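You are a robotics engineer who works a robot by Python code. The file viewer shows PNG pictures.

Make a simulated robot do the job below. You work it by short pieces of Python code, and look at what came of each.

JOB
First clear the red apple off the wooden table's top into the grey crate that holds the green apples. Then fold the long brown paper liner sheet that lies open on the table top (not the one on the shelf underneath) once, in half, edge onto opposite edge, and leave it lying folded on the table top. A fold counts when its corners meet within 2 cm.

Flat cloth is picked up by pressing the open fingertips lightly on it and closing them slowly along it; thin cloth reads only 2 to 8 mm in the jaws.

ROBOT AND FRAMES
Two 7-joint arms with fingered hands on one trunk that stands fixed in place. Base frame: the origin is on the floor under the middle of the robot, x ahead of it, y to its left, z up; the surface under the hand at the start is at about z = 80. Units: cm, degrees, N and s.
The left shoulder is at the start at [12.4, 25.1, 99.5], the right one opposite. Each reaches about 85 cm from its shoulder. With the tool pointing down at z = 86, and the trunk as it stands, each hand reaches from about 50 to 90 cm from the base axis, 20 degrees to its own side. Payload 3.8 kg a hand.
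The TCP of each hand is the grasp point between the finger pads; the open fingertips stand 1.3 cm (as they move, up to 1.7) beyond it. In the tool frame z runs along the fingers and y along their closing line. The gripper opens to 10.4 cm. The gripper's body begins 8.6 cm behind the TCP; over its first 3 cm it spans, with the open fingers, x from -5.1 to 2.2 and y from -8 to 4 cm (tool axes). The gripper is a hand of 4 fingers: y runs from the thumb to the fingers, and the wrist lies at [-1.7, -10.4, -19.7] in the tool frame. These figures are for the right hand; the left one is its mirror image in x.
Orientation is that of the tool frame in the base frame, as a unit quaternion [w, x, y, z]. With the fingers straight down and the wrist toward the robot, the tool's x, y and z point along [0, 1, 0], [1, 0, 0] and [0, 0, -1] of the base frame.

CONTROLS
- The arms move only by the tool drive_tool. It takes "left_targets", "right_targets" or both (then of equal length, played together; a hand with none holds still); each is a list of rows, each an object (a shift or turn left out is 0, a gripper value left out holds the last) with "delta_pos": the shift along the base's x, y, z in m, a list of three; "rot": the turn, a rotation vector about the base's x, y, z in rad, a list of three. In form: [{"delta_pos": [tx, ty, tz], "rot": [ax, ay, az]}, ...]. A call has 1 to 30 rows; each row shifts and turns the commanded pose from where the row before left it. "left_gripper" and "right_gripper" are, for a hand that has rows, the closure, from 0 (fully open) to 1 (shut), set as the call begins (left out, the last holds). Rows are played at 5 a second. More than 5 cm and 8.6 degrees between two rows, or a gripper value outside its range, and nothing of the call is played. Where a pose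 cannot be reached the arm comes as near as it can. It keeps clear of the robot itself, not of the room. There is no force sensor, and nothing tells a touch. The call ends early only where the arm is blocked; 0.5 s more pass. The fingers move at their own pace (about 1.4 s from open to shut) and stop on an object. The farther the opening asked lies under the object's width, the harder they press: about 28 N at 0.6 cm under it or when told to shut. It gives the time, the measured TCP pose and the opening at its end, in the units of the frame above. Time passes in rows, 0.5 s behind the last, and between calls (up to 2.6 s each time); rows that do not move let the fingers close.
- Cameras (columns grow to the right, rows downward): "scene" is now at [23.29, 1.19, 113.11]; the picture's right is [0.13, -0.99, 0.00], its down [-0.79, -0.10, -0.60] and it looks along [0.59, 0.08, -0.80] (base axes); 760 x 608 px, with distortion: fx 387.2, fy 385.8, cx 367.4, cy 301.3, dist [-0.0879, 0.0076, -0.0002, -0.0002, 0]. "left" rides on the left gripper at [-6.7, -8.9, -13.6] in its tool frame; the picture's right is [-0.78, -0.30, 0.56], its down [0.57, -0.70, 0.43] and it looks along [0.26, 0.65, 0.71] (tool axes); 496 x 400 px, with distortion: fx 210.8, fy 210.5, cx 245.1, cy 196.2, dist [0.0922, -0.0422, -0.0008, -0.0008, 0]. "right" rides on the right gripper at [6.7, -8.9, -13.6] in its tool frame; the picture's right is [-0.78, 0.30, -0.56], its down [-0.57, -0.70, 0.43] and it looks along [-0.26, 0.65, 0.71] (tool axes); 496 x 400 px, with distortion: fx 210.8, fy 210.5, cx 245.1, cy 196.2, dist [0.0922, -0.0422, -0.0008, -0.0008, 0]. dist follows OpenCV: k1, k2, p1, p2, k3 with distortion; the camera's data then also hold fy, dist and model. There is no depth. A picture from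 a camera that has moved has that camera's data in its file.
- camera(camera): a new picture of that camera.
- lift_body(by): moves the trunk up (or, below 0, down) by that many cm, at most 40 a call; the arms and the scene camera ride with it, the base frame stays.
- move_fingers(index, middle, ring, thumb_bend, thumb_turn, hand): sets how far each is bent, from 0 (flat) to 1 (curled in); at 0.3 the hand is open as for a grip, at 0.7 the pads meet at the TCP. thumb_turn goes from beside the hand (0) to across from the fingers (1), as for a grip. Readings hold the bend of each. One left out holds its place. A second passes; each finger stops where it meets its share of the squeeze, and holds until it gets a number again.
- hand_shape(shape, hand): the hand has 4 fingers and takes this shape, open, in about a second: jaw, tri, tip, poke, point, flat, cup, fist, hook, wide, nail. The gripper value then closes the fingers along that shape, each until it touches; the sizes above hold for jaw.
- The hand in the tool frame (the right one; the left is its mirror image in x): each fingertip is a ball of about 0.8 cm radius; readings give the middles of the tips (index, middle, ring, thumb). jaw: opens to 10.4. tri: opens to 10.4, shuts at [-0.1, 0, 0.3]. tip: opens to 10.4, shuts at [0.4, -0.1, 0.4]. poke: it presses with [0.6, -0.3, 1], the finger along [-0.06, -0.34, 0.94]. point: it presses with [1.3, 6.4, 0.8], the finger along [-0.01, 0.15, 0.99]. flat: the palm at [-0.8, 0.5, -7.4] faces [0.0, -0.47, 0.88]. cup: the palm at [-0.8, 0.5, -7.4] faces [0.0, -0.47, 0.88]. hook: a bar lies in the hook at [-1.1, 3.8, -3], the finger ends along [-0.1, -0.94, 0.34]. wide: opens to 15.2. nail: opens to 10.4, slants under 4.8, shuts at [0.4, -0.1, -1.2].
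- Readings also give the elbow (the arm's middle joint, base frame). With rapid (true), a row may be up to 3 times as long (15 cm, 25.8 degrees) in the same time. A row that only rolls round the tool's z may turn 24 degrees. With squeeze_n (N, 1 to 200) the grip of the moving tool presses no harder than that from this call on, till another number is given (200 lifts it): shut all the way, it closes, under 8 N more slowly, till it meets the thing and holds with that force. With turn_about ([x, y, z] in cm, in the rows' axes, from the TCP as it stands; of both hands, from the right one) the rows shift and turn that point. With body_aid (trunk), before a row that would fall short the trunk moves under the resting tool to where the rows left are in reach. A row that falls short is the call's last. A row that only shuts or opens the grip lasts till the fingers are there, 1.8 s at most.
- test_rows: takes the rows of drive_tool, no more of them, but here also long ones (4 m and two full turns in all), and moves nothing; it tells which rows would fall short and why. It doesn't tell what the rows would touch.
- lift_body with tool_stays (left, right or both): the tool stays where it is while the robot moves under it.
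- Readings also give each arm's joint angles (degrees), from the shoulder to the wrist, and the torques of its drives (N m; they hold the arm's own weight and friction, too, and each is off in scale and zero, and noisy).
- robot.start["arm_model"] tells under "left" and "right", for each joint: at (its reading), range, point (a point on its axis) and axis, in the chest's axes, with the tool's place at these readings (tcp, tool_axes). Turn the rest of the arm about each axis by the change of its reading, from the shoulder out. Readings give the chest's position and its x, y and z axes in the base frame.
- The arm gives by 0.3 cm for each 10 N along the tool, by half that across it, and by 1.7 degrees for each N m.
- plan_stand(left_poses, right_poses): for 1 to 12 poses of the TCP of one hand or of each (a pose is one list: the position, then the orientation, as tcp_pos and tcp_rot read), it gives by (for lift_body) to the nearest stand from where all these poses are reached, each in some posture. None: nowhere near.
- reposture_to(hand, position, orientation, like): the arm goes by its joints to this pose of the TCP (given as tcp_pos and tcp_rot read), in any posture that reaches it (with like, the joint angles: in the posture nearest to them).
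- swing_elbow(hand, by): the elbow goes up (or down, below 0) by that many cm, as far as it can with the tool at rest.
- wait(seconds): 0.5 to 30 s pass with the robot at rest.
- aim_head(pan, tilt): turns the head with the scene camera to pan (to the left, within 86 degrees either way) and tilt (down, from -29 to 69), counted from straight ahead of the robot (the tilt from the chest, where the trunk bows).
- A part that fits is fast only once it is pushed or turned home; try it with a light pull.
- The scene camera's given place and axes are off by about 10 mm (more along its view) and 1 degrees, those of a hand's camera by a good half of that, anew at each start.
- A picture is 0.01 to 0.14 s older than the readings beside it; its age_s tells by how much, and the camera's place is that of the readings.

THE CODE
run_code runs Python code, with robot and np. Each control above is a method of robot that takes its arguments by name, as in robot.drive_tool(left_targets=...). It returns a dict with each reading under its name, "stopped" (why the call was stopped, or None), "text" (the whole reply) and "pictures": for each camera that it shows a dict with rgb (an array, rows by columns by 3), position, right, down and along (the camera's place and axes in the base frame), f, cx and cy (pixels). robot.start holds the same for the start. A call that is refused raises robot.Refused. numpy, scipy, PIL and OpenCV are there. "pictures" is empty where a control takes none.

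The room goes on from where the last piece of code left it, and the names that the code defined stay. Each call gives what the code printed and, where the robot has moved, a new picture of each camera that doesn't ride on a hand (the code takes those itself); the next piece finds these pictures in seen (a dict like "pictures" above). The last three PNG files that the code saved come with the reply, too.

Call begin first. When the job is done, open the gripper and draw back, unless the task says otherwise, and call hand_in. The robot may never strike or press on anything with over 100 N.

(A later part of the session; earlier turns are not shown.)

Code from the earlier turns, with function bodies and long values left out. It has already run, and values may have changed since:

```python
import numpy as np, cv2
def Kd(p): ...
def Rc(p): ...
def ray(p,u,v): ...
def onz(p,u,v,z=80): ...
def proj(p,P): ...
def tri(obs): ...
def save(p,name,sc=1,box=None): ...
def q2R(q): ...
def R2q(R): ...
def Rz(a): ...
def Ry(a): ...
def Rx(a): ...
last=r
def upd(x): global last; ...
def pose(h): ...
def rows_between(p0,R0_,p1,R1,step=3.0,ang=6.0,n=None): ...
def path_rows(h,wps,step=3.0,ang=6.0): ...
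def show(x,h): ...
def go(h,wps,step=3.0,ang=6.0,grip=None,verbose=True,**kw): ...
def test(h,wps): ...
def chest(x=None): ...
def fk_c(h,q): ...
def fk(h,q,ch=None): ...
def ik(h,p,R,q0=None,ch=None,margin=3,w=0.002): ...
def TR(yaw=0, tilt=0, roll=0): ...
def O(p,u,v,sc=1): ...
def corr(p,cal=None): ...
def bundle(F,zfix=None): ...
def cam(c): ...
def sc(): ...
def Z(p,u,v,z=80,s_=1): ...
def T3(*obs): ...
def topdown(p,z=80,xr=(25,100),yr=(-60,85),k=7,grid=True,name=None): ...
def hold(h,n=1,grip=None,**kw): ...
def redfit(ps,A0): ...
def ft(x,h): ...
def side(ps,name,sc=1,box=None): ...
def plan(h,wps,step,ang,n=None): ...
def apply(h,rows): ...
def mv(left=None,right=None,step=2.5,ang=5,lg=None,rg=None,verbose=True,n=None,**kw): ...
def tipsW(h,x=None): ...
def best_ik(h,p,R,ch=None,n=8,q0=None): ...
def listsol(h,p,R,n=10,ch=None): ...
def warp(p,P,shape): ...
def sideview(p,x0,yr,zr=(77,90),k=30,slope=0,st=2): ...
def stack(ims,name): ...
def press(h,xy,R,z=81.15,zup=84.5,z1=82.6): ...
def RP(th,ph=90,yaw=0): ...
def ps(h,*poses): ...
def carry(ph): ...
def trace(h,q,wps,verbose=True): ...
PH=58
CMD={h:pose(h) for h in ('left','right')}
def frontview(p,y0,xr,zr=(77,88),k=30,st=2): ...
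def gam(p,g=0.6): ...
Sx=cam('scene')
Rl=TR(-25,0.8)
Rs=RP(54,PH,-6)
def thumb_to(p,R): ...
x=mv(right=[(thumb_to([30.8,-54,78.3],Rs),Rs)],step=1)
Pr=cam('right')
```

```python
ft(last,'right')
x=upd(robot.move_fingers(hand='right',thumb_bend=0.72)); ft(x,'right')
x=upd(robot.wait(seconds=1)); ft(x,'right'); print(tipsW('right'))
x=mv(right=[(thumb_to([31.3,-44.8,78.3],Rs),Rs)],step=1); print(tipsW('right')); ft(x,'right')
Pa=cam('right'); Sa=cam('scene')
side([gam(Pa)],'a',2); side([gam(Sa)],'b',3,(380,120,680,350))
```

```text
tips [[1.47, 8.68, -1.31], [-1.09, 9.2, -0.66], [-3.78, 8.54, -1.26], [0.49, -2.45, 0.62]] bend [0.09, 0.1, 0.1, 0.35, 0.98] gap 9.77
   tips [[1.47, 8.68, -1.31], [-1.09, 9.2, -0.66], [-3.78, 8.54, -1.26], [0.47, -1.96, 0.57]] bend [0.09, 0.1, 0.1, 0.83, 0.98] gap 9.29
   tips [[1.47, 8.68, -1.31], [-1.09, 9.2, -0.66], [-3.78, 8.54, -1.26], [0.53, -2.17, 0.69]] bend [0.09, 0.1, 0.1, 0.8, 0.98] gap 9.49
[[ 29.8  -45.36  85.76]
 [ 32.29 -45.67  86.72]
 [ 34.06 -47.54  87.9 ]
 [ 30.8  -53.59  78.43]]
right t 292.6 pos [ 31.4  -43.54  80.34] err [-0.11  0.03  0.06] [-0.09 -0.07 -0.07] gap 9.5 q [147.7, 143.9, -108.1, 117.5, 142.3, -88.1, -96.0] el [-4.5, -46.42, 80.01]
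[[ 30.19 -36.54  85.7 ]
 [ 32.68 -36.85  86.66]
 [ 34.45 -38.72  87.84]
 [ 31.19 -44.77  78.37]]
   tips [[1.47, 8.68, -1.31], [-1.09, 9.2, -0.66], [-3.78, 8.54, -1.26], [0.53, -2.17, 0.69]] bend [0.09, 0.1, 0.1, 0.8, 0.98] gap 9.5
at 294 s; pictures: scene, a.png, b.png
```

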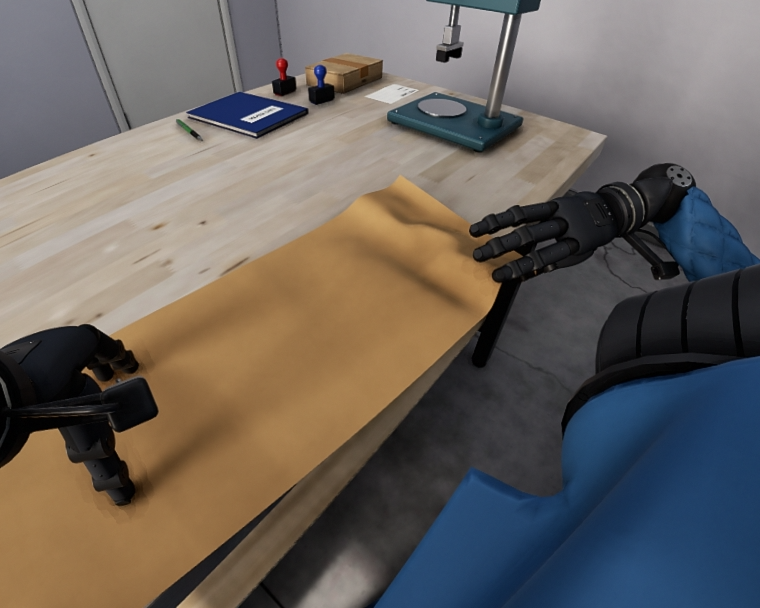

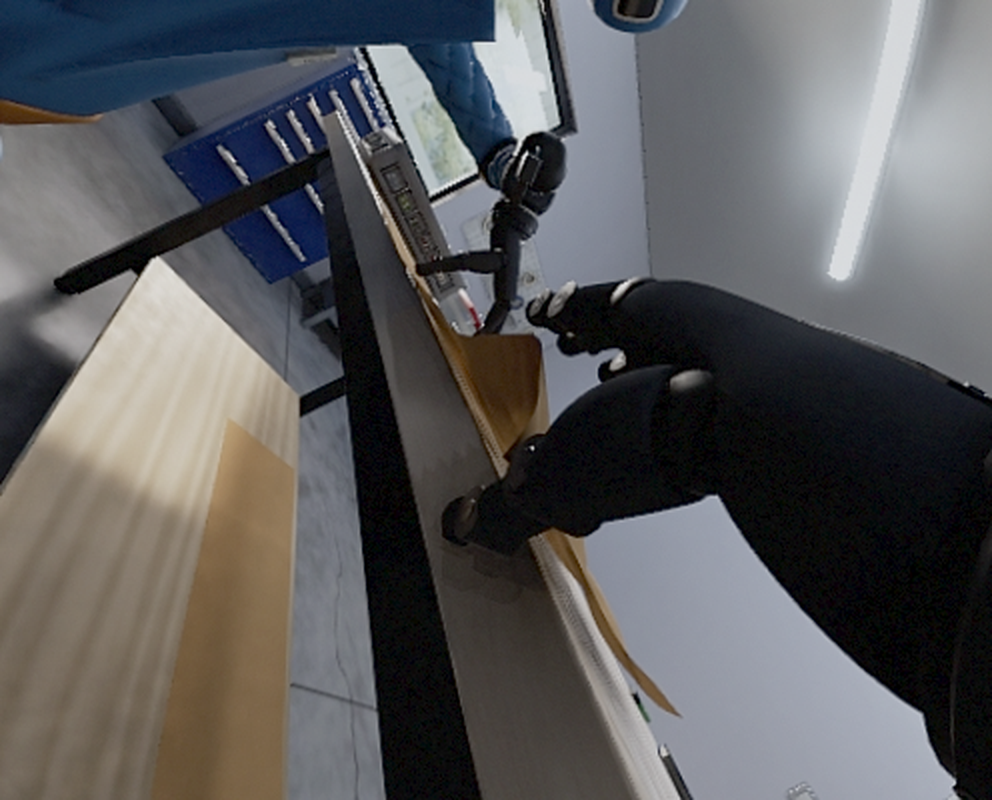

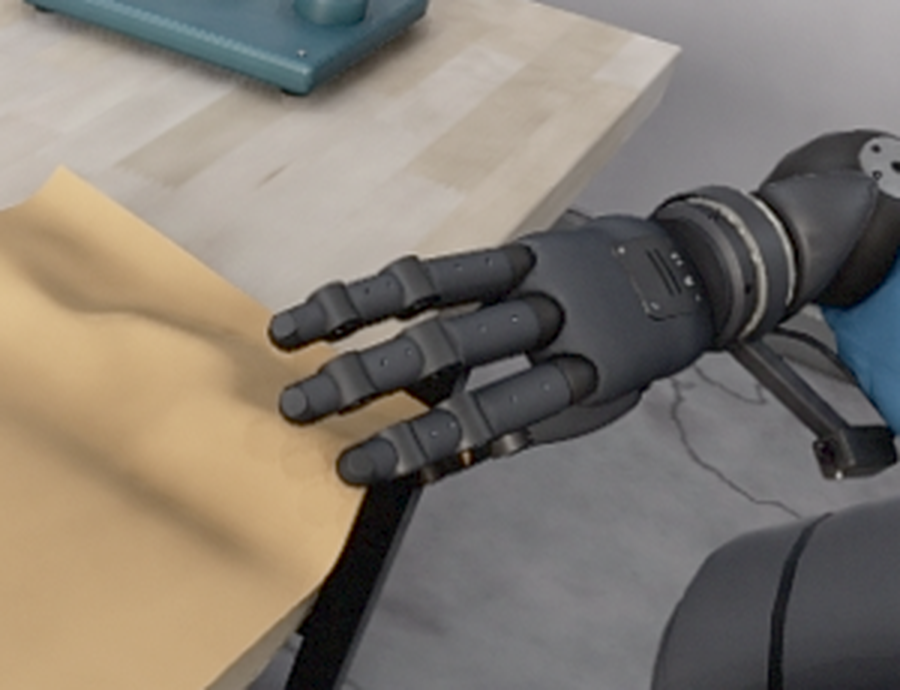

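```python
x=mv(right=[(thumb_to([31.5,-44.8,81.6],Rs),Rs)],step=0.6); print(tipsW('right')); ft(x,'right')
Pa=cam('right'); Sa=cam('scene')
side([gam(Pa)],'a',2); side([gam(Sa)],'b',3,(380,120,680,350))
```

```text
right t 297.7 pos [ 31.62 -43.45  83.66] err [-0.09  0.12  0.08] [-0.12 -0.04 -0.05] gap 9.5 q [146.9, 141.3, -103.5, 118.6, 145.3, -87.1, -91.6] el [-4.02, -47.58, 81.42]
[[ 30.41 -36.45  89.02]
 [ 32.9  -36.76  89.97]
 [ 34.68 -38.63  91.16]
 [ 31.41 -44.68  81.69]]
   tips [[1.47, 8.68, -1.31], [-1.09, 9.2, -0.66], [-3.78, 8.54, -1.26], [0.53, -2.17, 0.69]] bend [0.09, 0.1, 0.1, 0.8, 0.98] gap 9.5
at 299 s; pictures: scene, a.png, b.png
```

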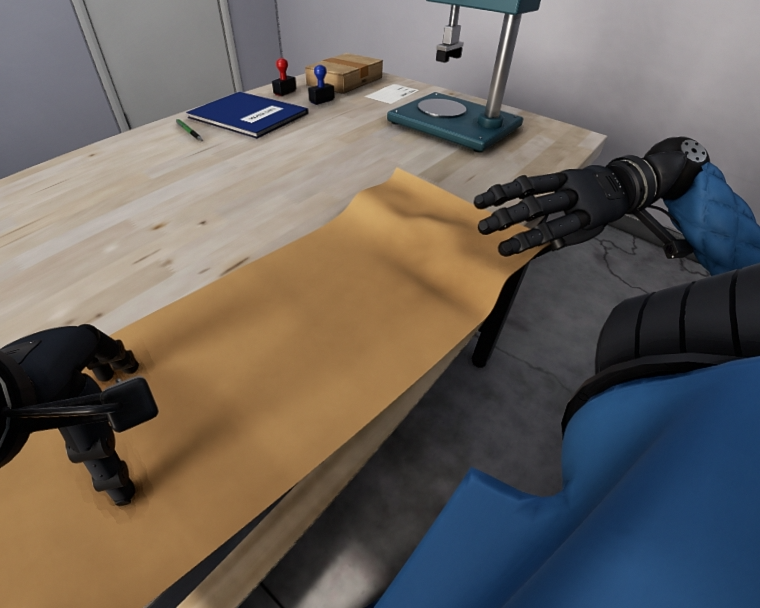

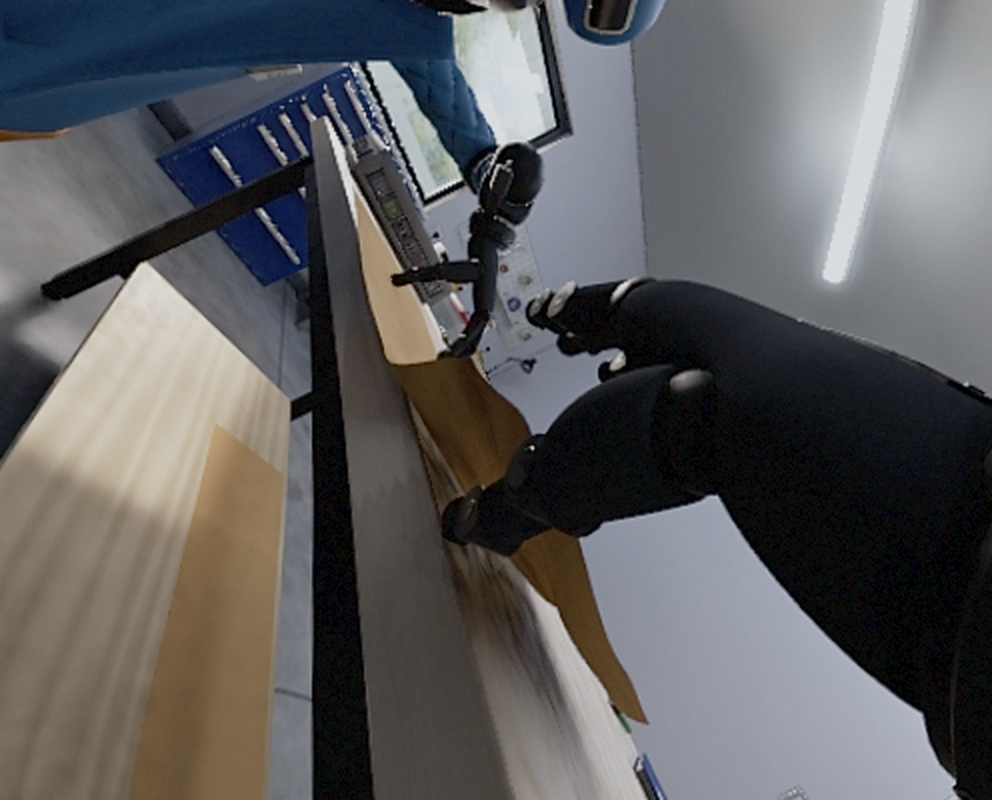

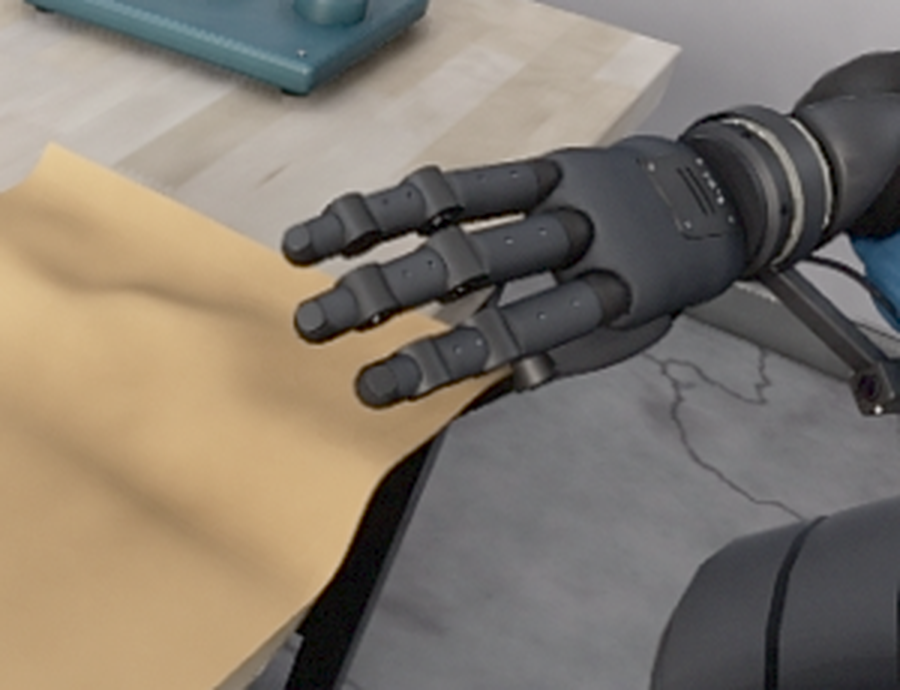

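```python
x=mv(right=[(thumb_to([41,-45.8,81.7],Rs),Rs)],step=0.8); print(tipsW('right')); ft(x,'right')
Pa=cam('right'); Sa=cam('scene')
side([gam(Pa)],'a',2); side([gam(Sa)],'b',3,(320,100,640,350))
```

```text
right t 304.1 pos [ 41.2  -44.52  83.65] err [-0.01  0.05 -0.03] [-0.07 -0.14 -0.2 ] gap 9.5 q [152.9, 126.1, -115.7, 110.2, 143.5, -76.8, -93.6] el [2.85, -52.72, 83.36]
[[ 40.   -37.52  89.01]
 [ 42.49 -37.84  89.97]
 [ 44.26 -39.71  91.16]
 [ 40.99 -45.75  81.67]]
   tips [[1.47, 8.68, -1.31], [-1.09, 9.2, -0.66], [-3.78, 8.54, -1.26], [0.53, -2.17, 0.69]] bend [0.09, 0.1, 0.1, 0.8, 0.98] gap 9.5
at 306 s; pictures: scene, a.png, b.png
```

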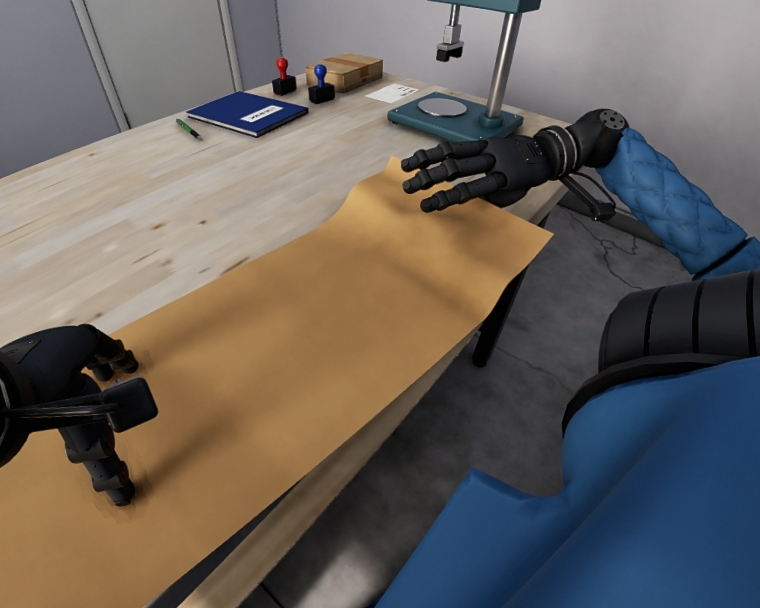

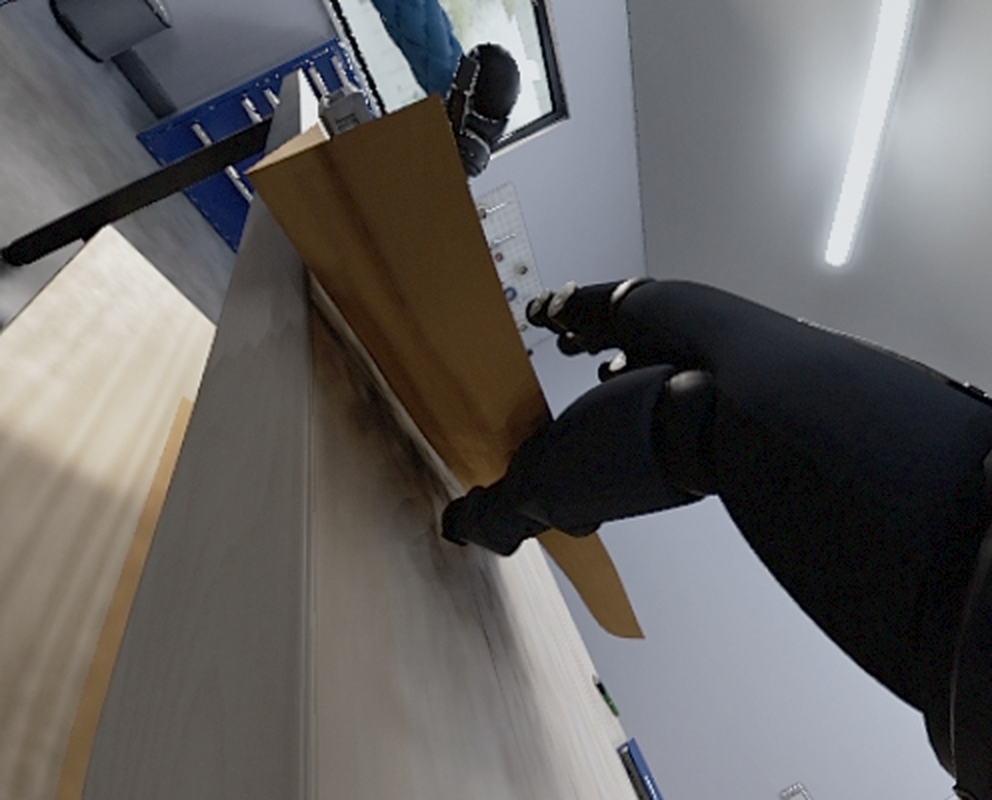

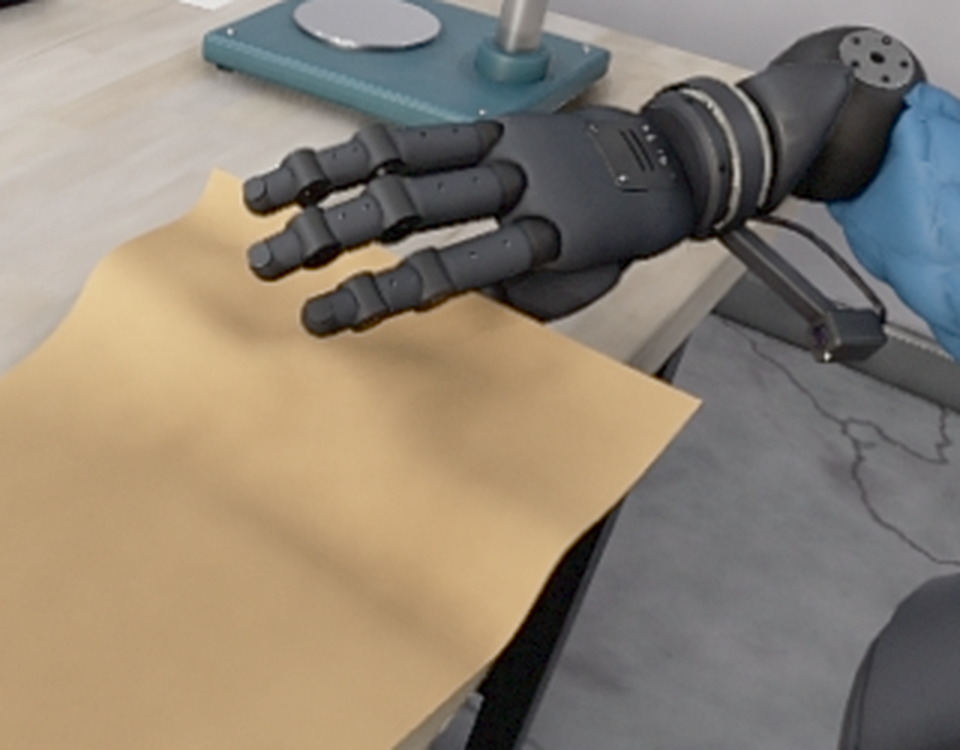

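```python
cn,r1=T3(O(Pa,441,95,2),O(Sa,553,234)); cf,r2=T3(O(Pa,645,638,2),O(Sa,392,156))
print(cn,r1,cf,r2,np.linalg.norm(cn-cf))
p,R=pose('right'); mid=(cn+cf)/2
print('mid',mid,'tool',R.T@(mid-p),'near',R.T@(cn-p),'far',R.T@(cf-p))
print('foot near',T3(O(Pa,247,172,2),O(Sa,320+497/3,100+658/3)))
stack([sideview(gam(Sa),28.8,(-54,-24),(77,90),slope=0.1),sideview(gam(Sa),54.3,(-54,-24),(77,90),slope=0.1)],'a')
```

```text
[ 28.49 -45.87  86.33] [0.08 0.08] [ 53.04 -49.04  86.13] [0.1 0.1] 24.757573007965284
mid [ 40.77 -47.46  86.23] tool [-1.94 -0.89 -3.3 ] near [ 8.58 -0.61 -9.83] far [-12.45  -1.17   3.22]
foot near (array([ 29.75, -35.3 ,  80.4 ]), array([0.12, 0.12]))
at 306 s; pictures: a.png
```

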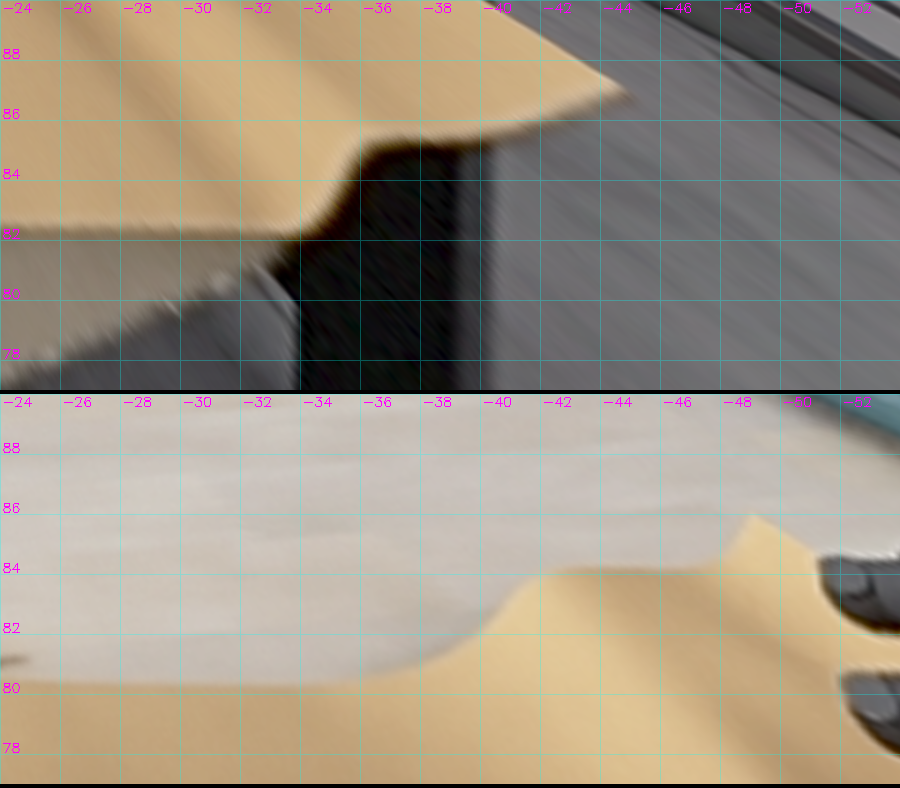

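```python
p0=CMD['right'][0]
x=mv(right=[(p0+[0,-0.3,0.7],Rs)],step=0.4,verbose=False)
x=hold('right',14,grip=1,squeeze_n=6); show(x,'right'); ft(x,'right')
x=hold('right',5); ft(x,'right')
Pa=cam('right'); Sa=cam('scene')
side([gam(Pa)],'a',2); side([gam(Sa)],'b',3,(320,100,640,350))
```

```text
right t 314.6 stopped None pos [41.1, -44.62, 84.39] rot [0.279, 0.133, 0.908, 0.283] gap 0.03 q [152.8, 125.6, -114.5, 109.9, 143.9, -77.2, -92.7] elbow [3.2, -52.92, 83.77]
   tips [[0.68, 0.26, 0.39], [-1.0, 0.28, 0.53], [-2.87, 0.1, 0.05], [-0.02, -1.02, 0.37]] bend [0.69, 0.71, 0.72, 0.7, 1.0] gap 0.03
   tips [[0.68, 0.26, 0.39], [-1.0, 0.28, 0.53], [-2.87, 0.1, 0.05], [-0.02, -1.02, 0.37]] bend [0.69, 0.71, 0.72, 0.7, 1.0] gap 0.03
at 318 s; pictures: scene, a.png, b.png
```

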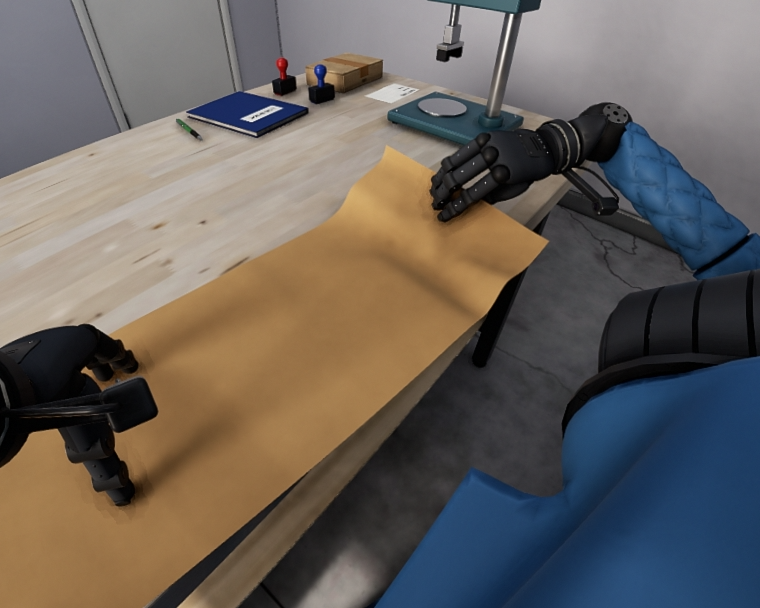

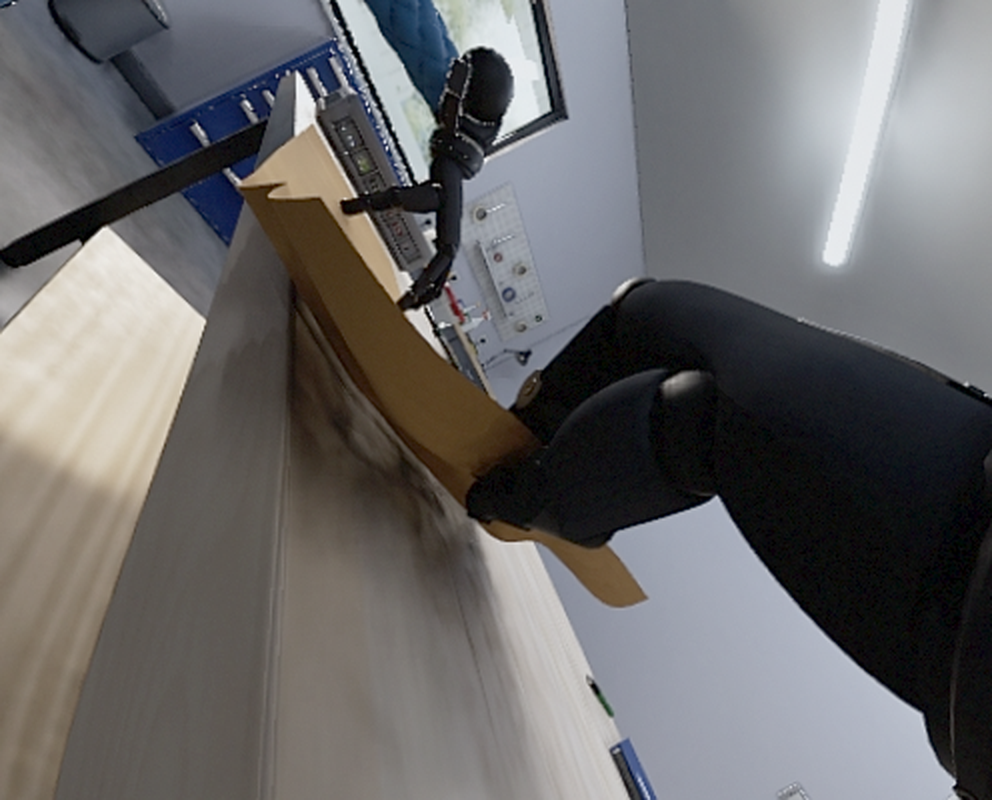

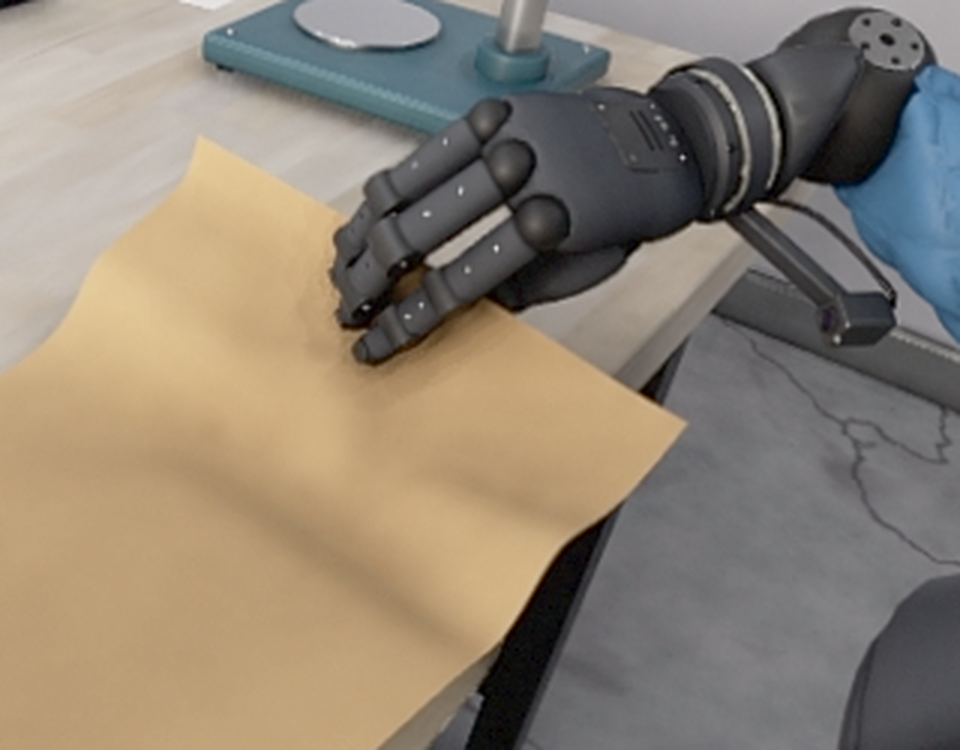

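```python
x=mv(left=[([47,-4,85],Rl),([55,20,93],TR(0,15))],step=2.5)
pull=[([45,-52,86.5],RP(60,PH,-4)),([50,-61,88],RP(68,PH,0))]
for ye,th in ((13,130),(17,125),(20,120),(23,115)):
    print(ye,th)
    test('right',pull+[([50,-48,94],RP(88,PH)),([50,-32,97],RP(102,PH)),([50,-18,96],RP(112,PH)),([50,-4,92],RP(118,PH)),([50,6,87],RP(th,PH)),([50,ye,83],RP(th,PH))])
```

```text
left t 323.3 pos [55.03 20.01 92.95] err [ 0.03  0.01 -0.05] [ 0.16 -0.11  0.02] gap 9.33 q [132.9, 56.4, -85.5, 135.5, 65.5, -87.8, 78.9] el [32.37, 50.41, 104.55]
13 130
right hand would fall short: row 7, 8 (row 7: the arm would meet the other arm; short by 1.4 cm and 2.0 degrees; the last pose is in reach with the trunk moved by 5.0 cm; with body_aid the robot looks for a place from which the rows are in reach)
right fingertips at the last pose, as now bent (base frame): [[49.6, 12.7, 82.2], [51.2, 13.2, 82.9], [52.5, 13.9, 84.1], [50.2, 11.8, 83.4]]
17 125
right hand would fall short: row 8 (row 8: the arm would meet the other arm; short by 11.7 cm and 0.0 degrees; the last pose is in reach with the trunk moved by 10.0 cm; with body_aid the robot looks for a place from which the rows are in reach)
right fingertips at the last pose, as now bent (base frame): [[49.6, 16.7, 82.2], [51.2, 17.2, 82.9], [52.5, 17.8, 84.2], [50.2, 15.8, 83.3]]
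20 120
right hand would fall short: row 8 (row 8: the arm would meet the other arm; short by 12.9 cm and 0.0 degrees; the last pose is in reach with the trunk moved by 15.0 cm; with body_aid the robot looks for a place from which the rows are in reach)
right fingertips at the last pose, as now bent (base frame): [[49.6, 19.8, 82.2], [51.2, 20.2, 82.9], [52.5, 20.7, 84.2], [50.2, 18.8, 83.2]]
23 115
right hand would fall short: row 8 (row 8: the arm would meet the other arm; short by 14.1 cm and 0.0 degrees; no clear posture reaches the last pose from here; it does with the tool turned by [9.0, -7.0, 10.0] degrees about the base axes; with body_aid the robot looks for a place from which the rows are in reach)
right fingertips at the last pose, as now bent (base frame): [[49.6, 22.8, 82.2], [51.2, 23.2, 83.0], [52.5, 23.6, 84.3], [50.2, 21.7, 83.1]]
at 325 s; pictures: scene
```

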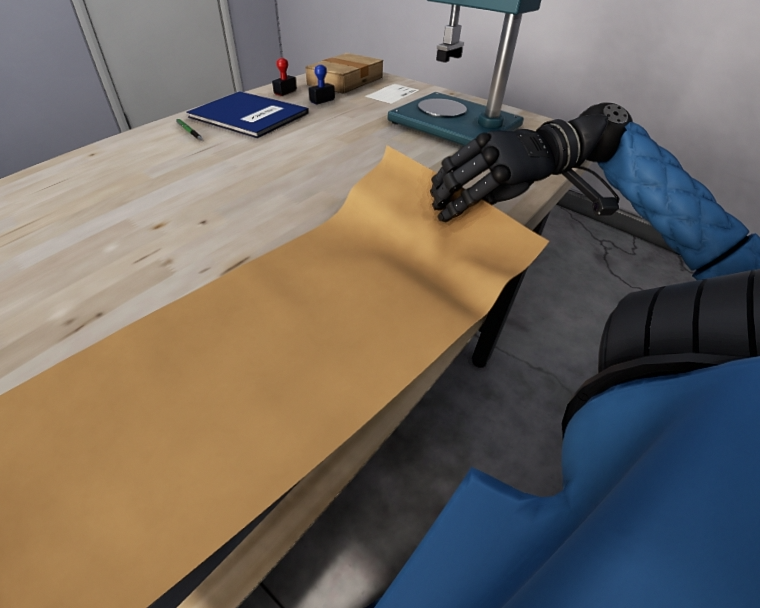

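```python
x=mv(left=[([56,30,101],TR(0,20)),([56,50,102],TR(0,20))],step=3)
x=mv(right=[pull[0]],step=0.8,ang=3); ft(x,'right')
Sa=cam('scene')
x=mv(right=[pull[1]],step=0.8,ang=3); ft(x,'right')
Sb=cam('scene'); Pa=cam('right')
upd(robot.aim_head(pan=5,tilt=50)); Sc=cam('scene')
side([gam(Sa),gam(Sb)],'a',2,(300,70,700,400)); save(gam(Pa),'b',2)
topdown(Sc,80.1,(25,70),(-50,45),11,name='c')
```

```text
left t 330.3 pos [ 55.95  50.   101.92] err [-0.05  0.   -0.08] [-0.07 -0.03  0.4 ] gap 9.33 q [131.7, 89.1, -72.5, 105.7, 84.6, -74.0, 17.6] el [16.94, 57.33, 97.94]
right t 333.9 pos [ 44.84 -51.94  86.38] err [-0.16  0.06 -0.12] [-0.06  0.28 -0.23] gap 0.03 q [153.3, 110.9, -115.4, 89.0, 145.7, -85.8, -100.0] el [8.19, -56.07, 88.87]
   tips [[0.68, 0.26, 0.39], [-1.0, 0.28, 0.53], [-2.87, 0.1, 0.05], [-0.12, -1.0, 0.39]] bend [0.7, 0.71, 0.72, 0.7, 1.0] gap 0.03
right t 338.1 pos [ 49.78 -60.9   87.96] err [-0.22  0.1  -0.04] [-0.04  0.09 -0.04] gap 0.03 q [148.7, 86.6, -123.6, 50.8, 154.7, -100.7, -120.4] el [18.02, -56.9, 97.38]
   tips [[0.68, 0.26, 0.39], [-1.0, 0.28, 0.53], [-2.87, 0.1, 0.05], [-0.12, -1.0, 0.39]] bend [0.7, 0.71, 0.72, 0.7, 1.0] gap 0.03
at 342 s; pictures: scene, a.png, b.png, c.png
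```

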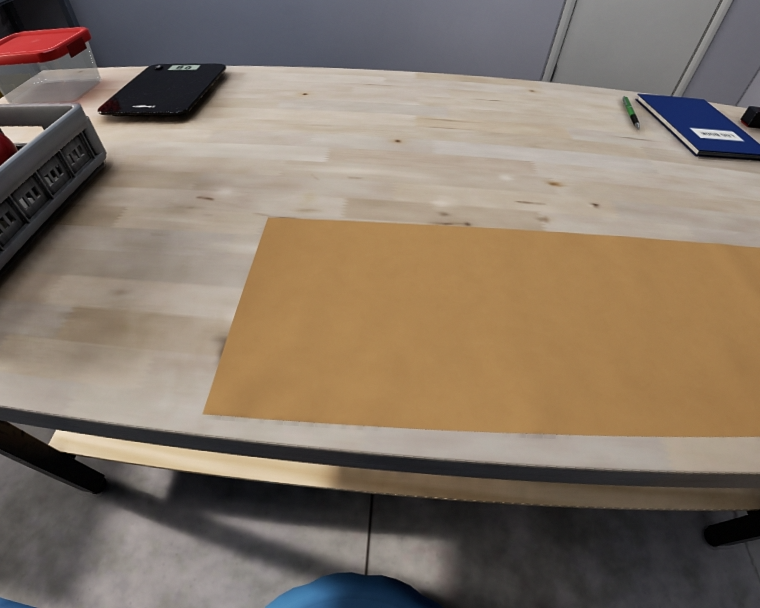

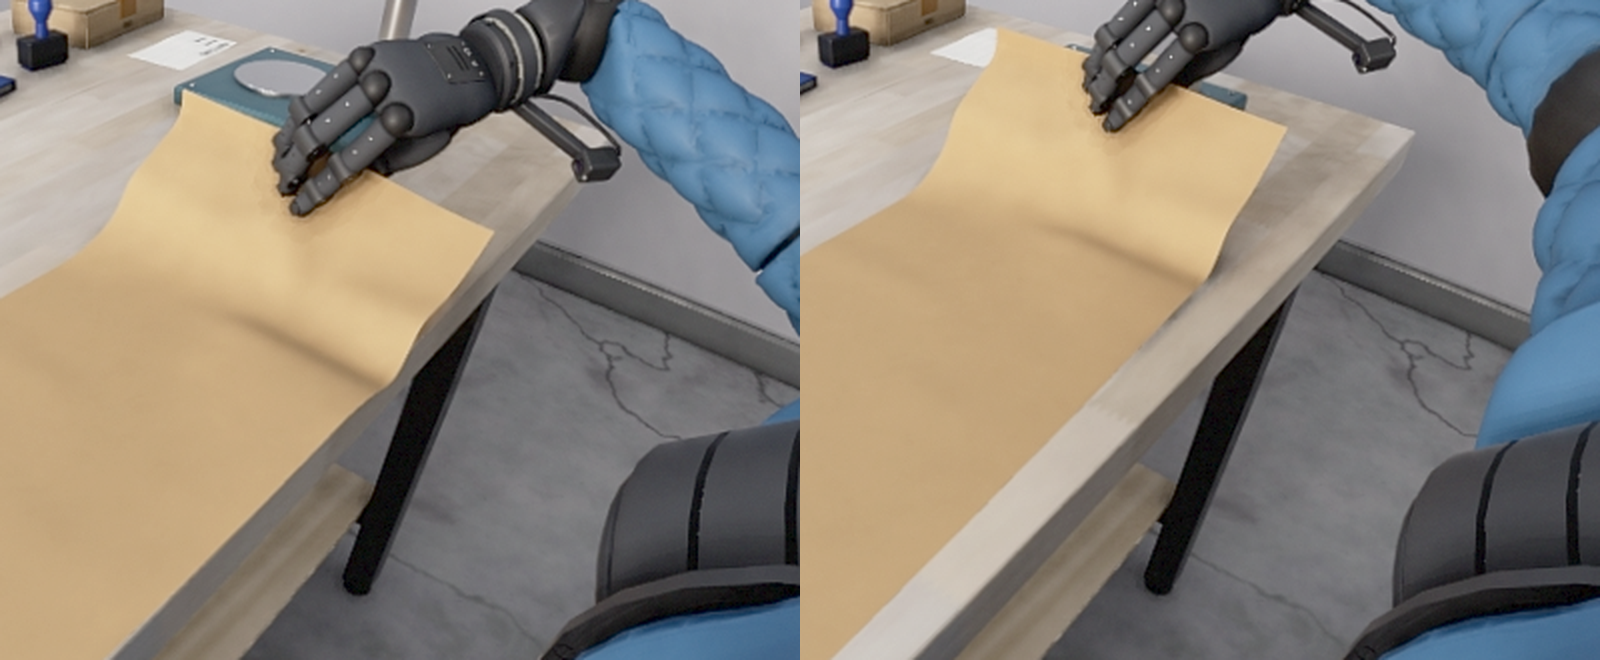

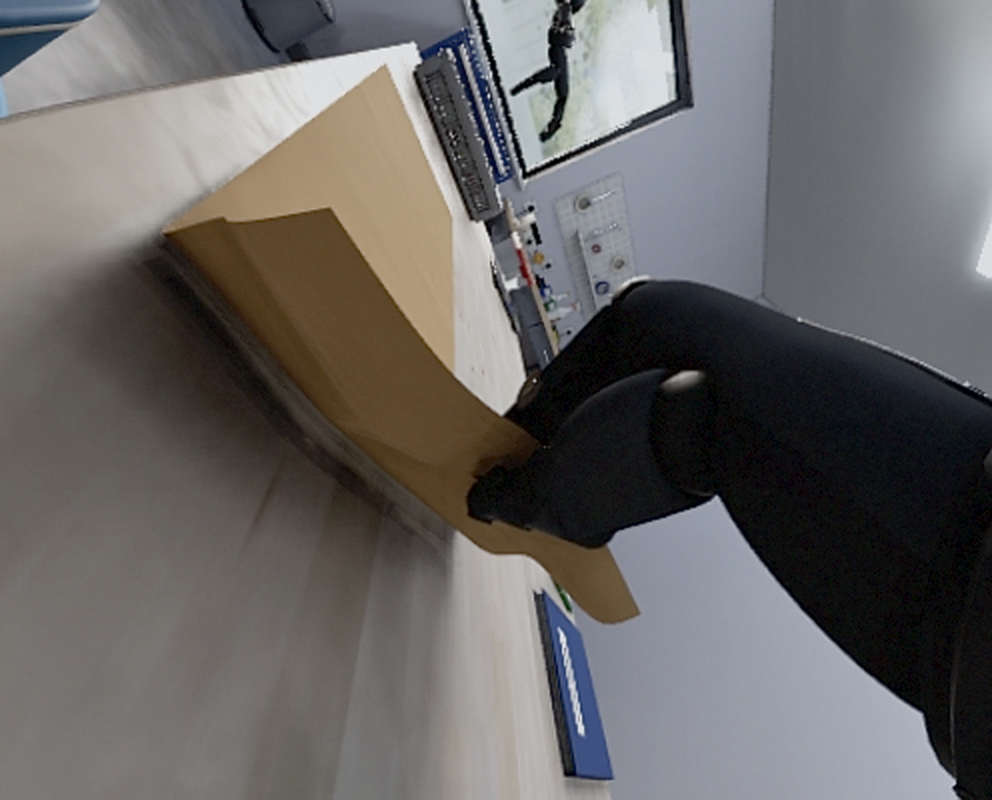

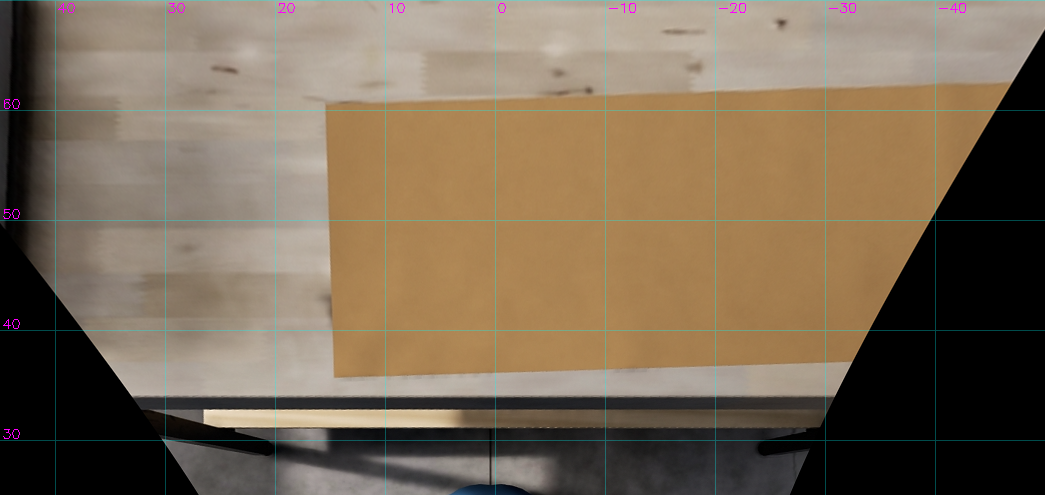

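```python
BN=Z(Sc,203,413,80.1); BF=Z(Sc,268,217,80.1); print(BN,BF)
YW=1.8
def cx(y): return 48.15-(y-15)*np.tan(np.radians(YW))
arc=[([cx(-57)+0.2,-57,92],RP(85,PH,YW)),([cx(-48)+0.2,-48,96],RP(105,PH,YW)),([cx(-35)+0.2,-35,97],RP(122,PH,YW)),([cx(-20)+0.2,-20,96],RP(135,PH,YW)),([cx(-4)+0.2,-4,92],RP(140,PH,YW))]
for th in (135,145,155):
    test('right',arc+[([cx(6),6,87],RP(th,PH,YW)),([cx(11),11,83.5],RP(th,PH,YW)),([cx(11),16,84],RP(th,PH,YW))])
upd(robot.aim_head(pan=-50,tilt=35))
x=mv(right=arc[:2],step=1.2,ang=3.5); Sa=cam('scene')
x=mv(right=arc[2:3],step=1.2,ang=3.5); ft(x,'right'); Sb=cam('scene')
side([gam(Sa),gam(Sb)],'a',1); save(gam(cam('right')),'b',2)
```

```text
[35.77 14.61 80.1 ] [60.58 15.42 80.1 ]
right hand would fall short: row 8 (row 8: joint 2 at its end (1 is at the shoulder); short by 0.5 cm and 0.0 degrees; no clear posture reaches the last pose from here; it does with the tool turned by [9.0, 12.0, -4.0] degrees about the base axes; with body_aid the robot looks for a place from which the rows are in reach)
right fingertips at the last pose, as now bent (base frame): [[47.7, 15.7, 83.2], [49.3, 16.3, 83.8], [50.5, 17.2, 84.9], [48.4, 15.1, 84.4]]
right hand would fall short: row 8 (row 8: joint 2 at its end (1 is at the shoulder); short by 3.8 cm and 0.0 degrees; no clear posture reaches the last pose from here; it does with the tool turned by [12.0, 7.0, 5.0] degrees about the base axes; with body_aid the robot looks for a place from which the rows are in reach)
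right fingertips at the last pose, as now bent (base frame): [[47.7, 15.5, 83.2], [49.3, 16.3, 83.8], [50.5, 17.4, 84.7], [48.4, 15.2, 84.6]]
right hand would fall short: row 7, 8 (row 7: joint 2, 6 at its end (1 is at the shoulder); short by 2.2 cm and 0.0 degrees; no clear posture reaches the last pose from here; it does with the tool turned by [25.0, 15.0, 7.0] degrees about the base axes; with body_aid the robot looks for a place from which the rows are in reach)
right fingertips at the last pose, as now bent (base frame): [[47.7, 15.4, 83.3], [49.3, 16.3, 83.7], [50.5, 17.5, 84.5], [48.4, 15.3, 84.7]]
right t 350.6 pos [ 50.29 -47.86  96.01] err [-0.04  0.14  0.01] [ 0.12 -0.25 -0.29] gap 0.03 q [159.8, 88.6, -104.6, 101.1, 116.4, -92.6, -85.1] el [17.15, -57.17, 98.36]
right t 354.3 pos [ 49.7  -34.86  97.  ] err [-0.22  0.14 -0.  ] [-0.24 -0.05 -0.11] gap 0.03 q [154.2, 72.8, -95.9, 121.5, 107.9, -91.1, -58.4] el [22.98, -55.23, 104.31]
   tips [[0.68, 0.26, 0.39], [-1.0, 0.28, 0.53], [-2.87, 0.1, 0.05], [-0.12, -1.0, 0.39]] bend [0.7, 0.71, 0.72, 0.7, 1.0] gap 0.03
at 357 s; pictures: scene, a.png, b.png
```

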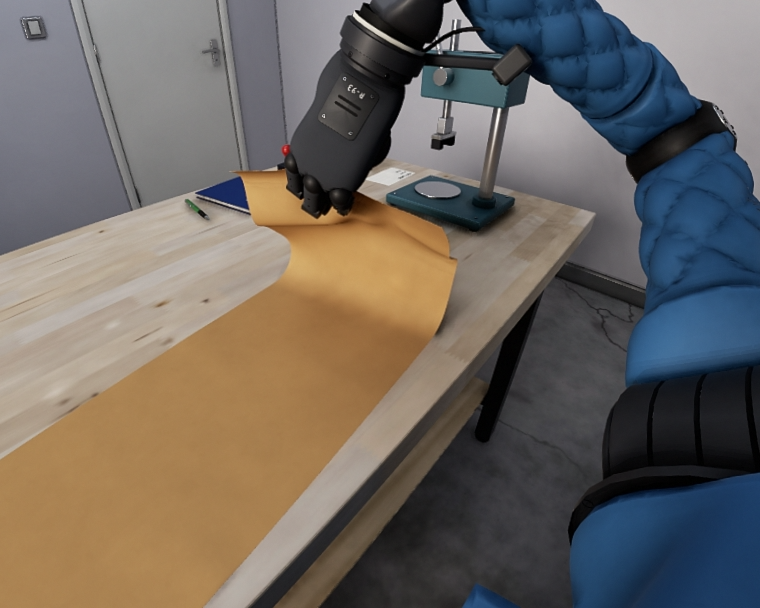

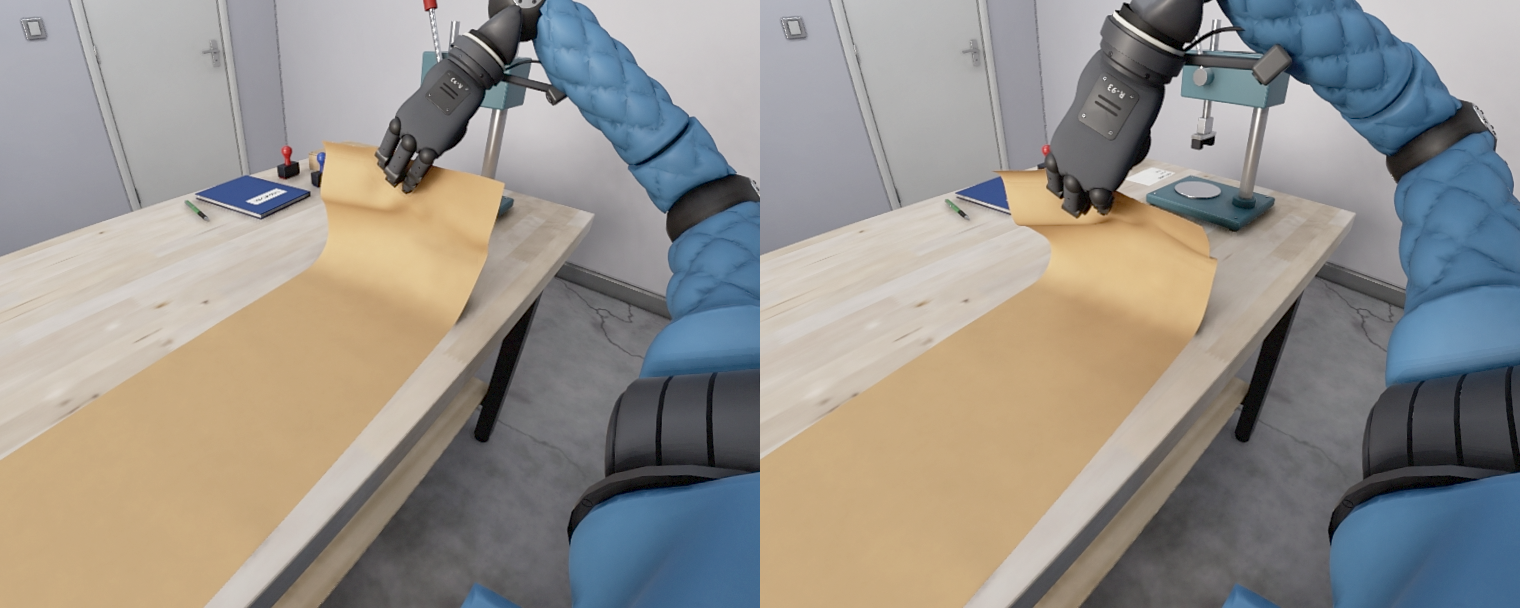

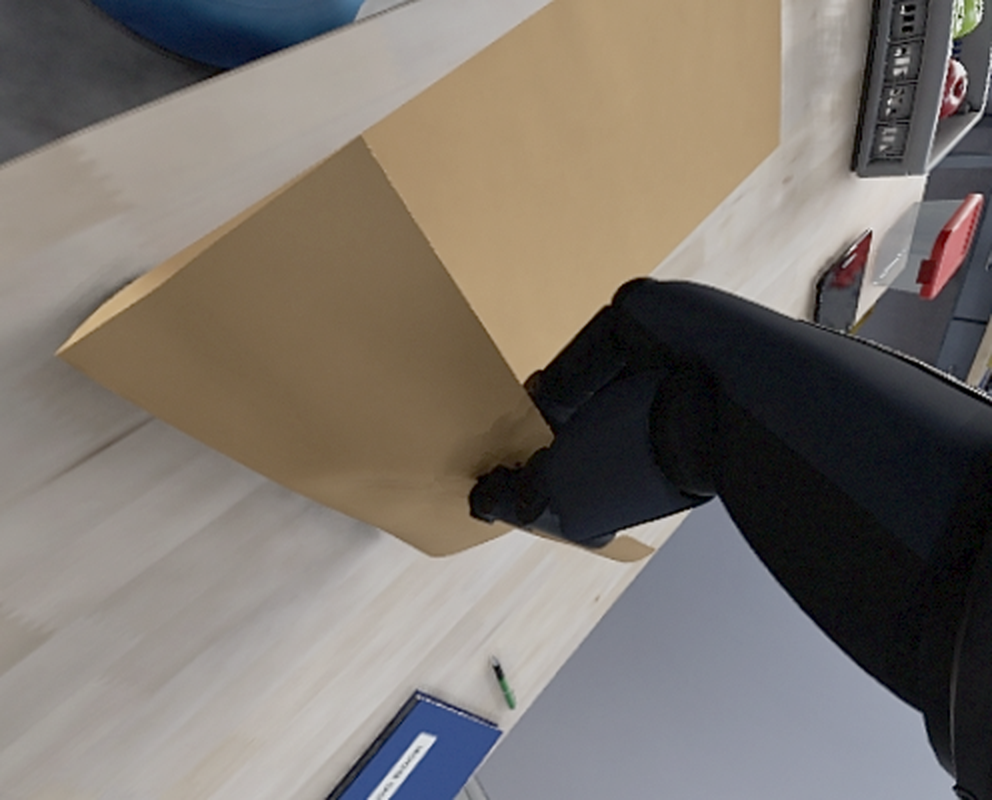

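```python
upd(robot.aim_head(pan=-22,tilt=48))
x=mv(right=[([cx(-20)+0.2,-20,96],RP(130,PH,YW))],step=1.2,ang=3.5); Sa=cam('scene')
x=mv(right=[([cx(-4)+0.2,-4,92],RP(135,PH,YW))],step=1.2,ang=3.5); ft(x,'right'); Sb=cam('scene'); Pa=cam('right')
save(gam(Sa),'a'); save(gam(Pa),'b',2); save(gam(cam('left')),'c',2)
```

```text
right t 364.1 pos [ 49.23 -19.99  95.87] err [-0.22  0.01 -0.13] [-0.32 -0.2  -0.21] gap 0.03 q [150.9, 45.0, -93.4, 125.5, 104.5, -88.1, -31.3] el [32.82, -45.9, 112.06]
right t 368.3 pos [48.55 -3.93 91.8 ] err [-0.4   0.07 -0.2 ] [-0.33 -0.2  -0.2 ] gap 0.03 q [146.9, 12.2, -95.3, 112.8, 100.8, -85.4, -14.2] el [39.43, -28.87, 115.53]
   tips [[0.68, 0.26, 0.39], [-1.0, 0.28, 0.53], [-2.87, 0.1, 0.05], [-0.12, -1.0, 0.39]] bend [0.7, 0.71, 0.72, 0.7, 1.0] gap 0.03
at 371 s; pictures: scene, a.png, b.png, c.png
```

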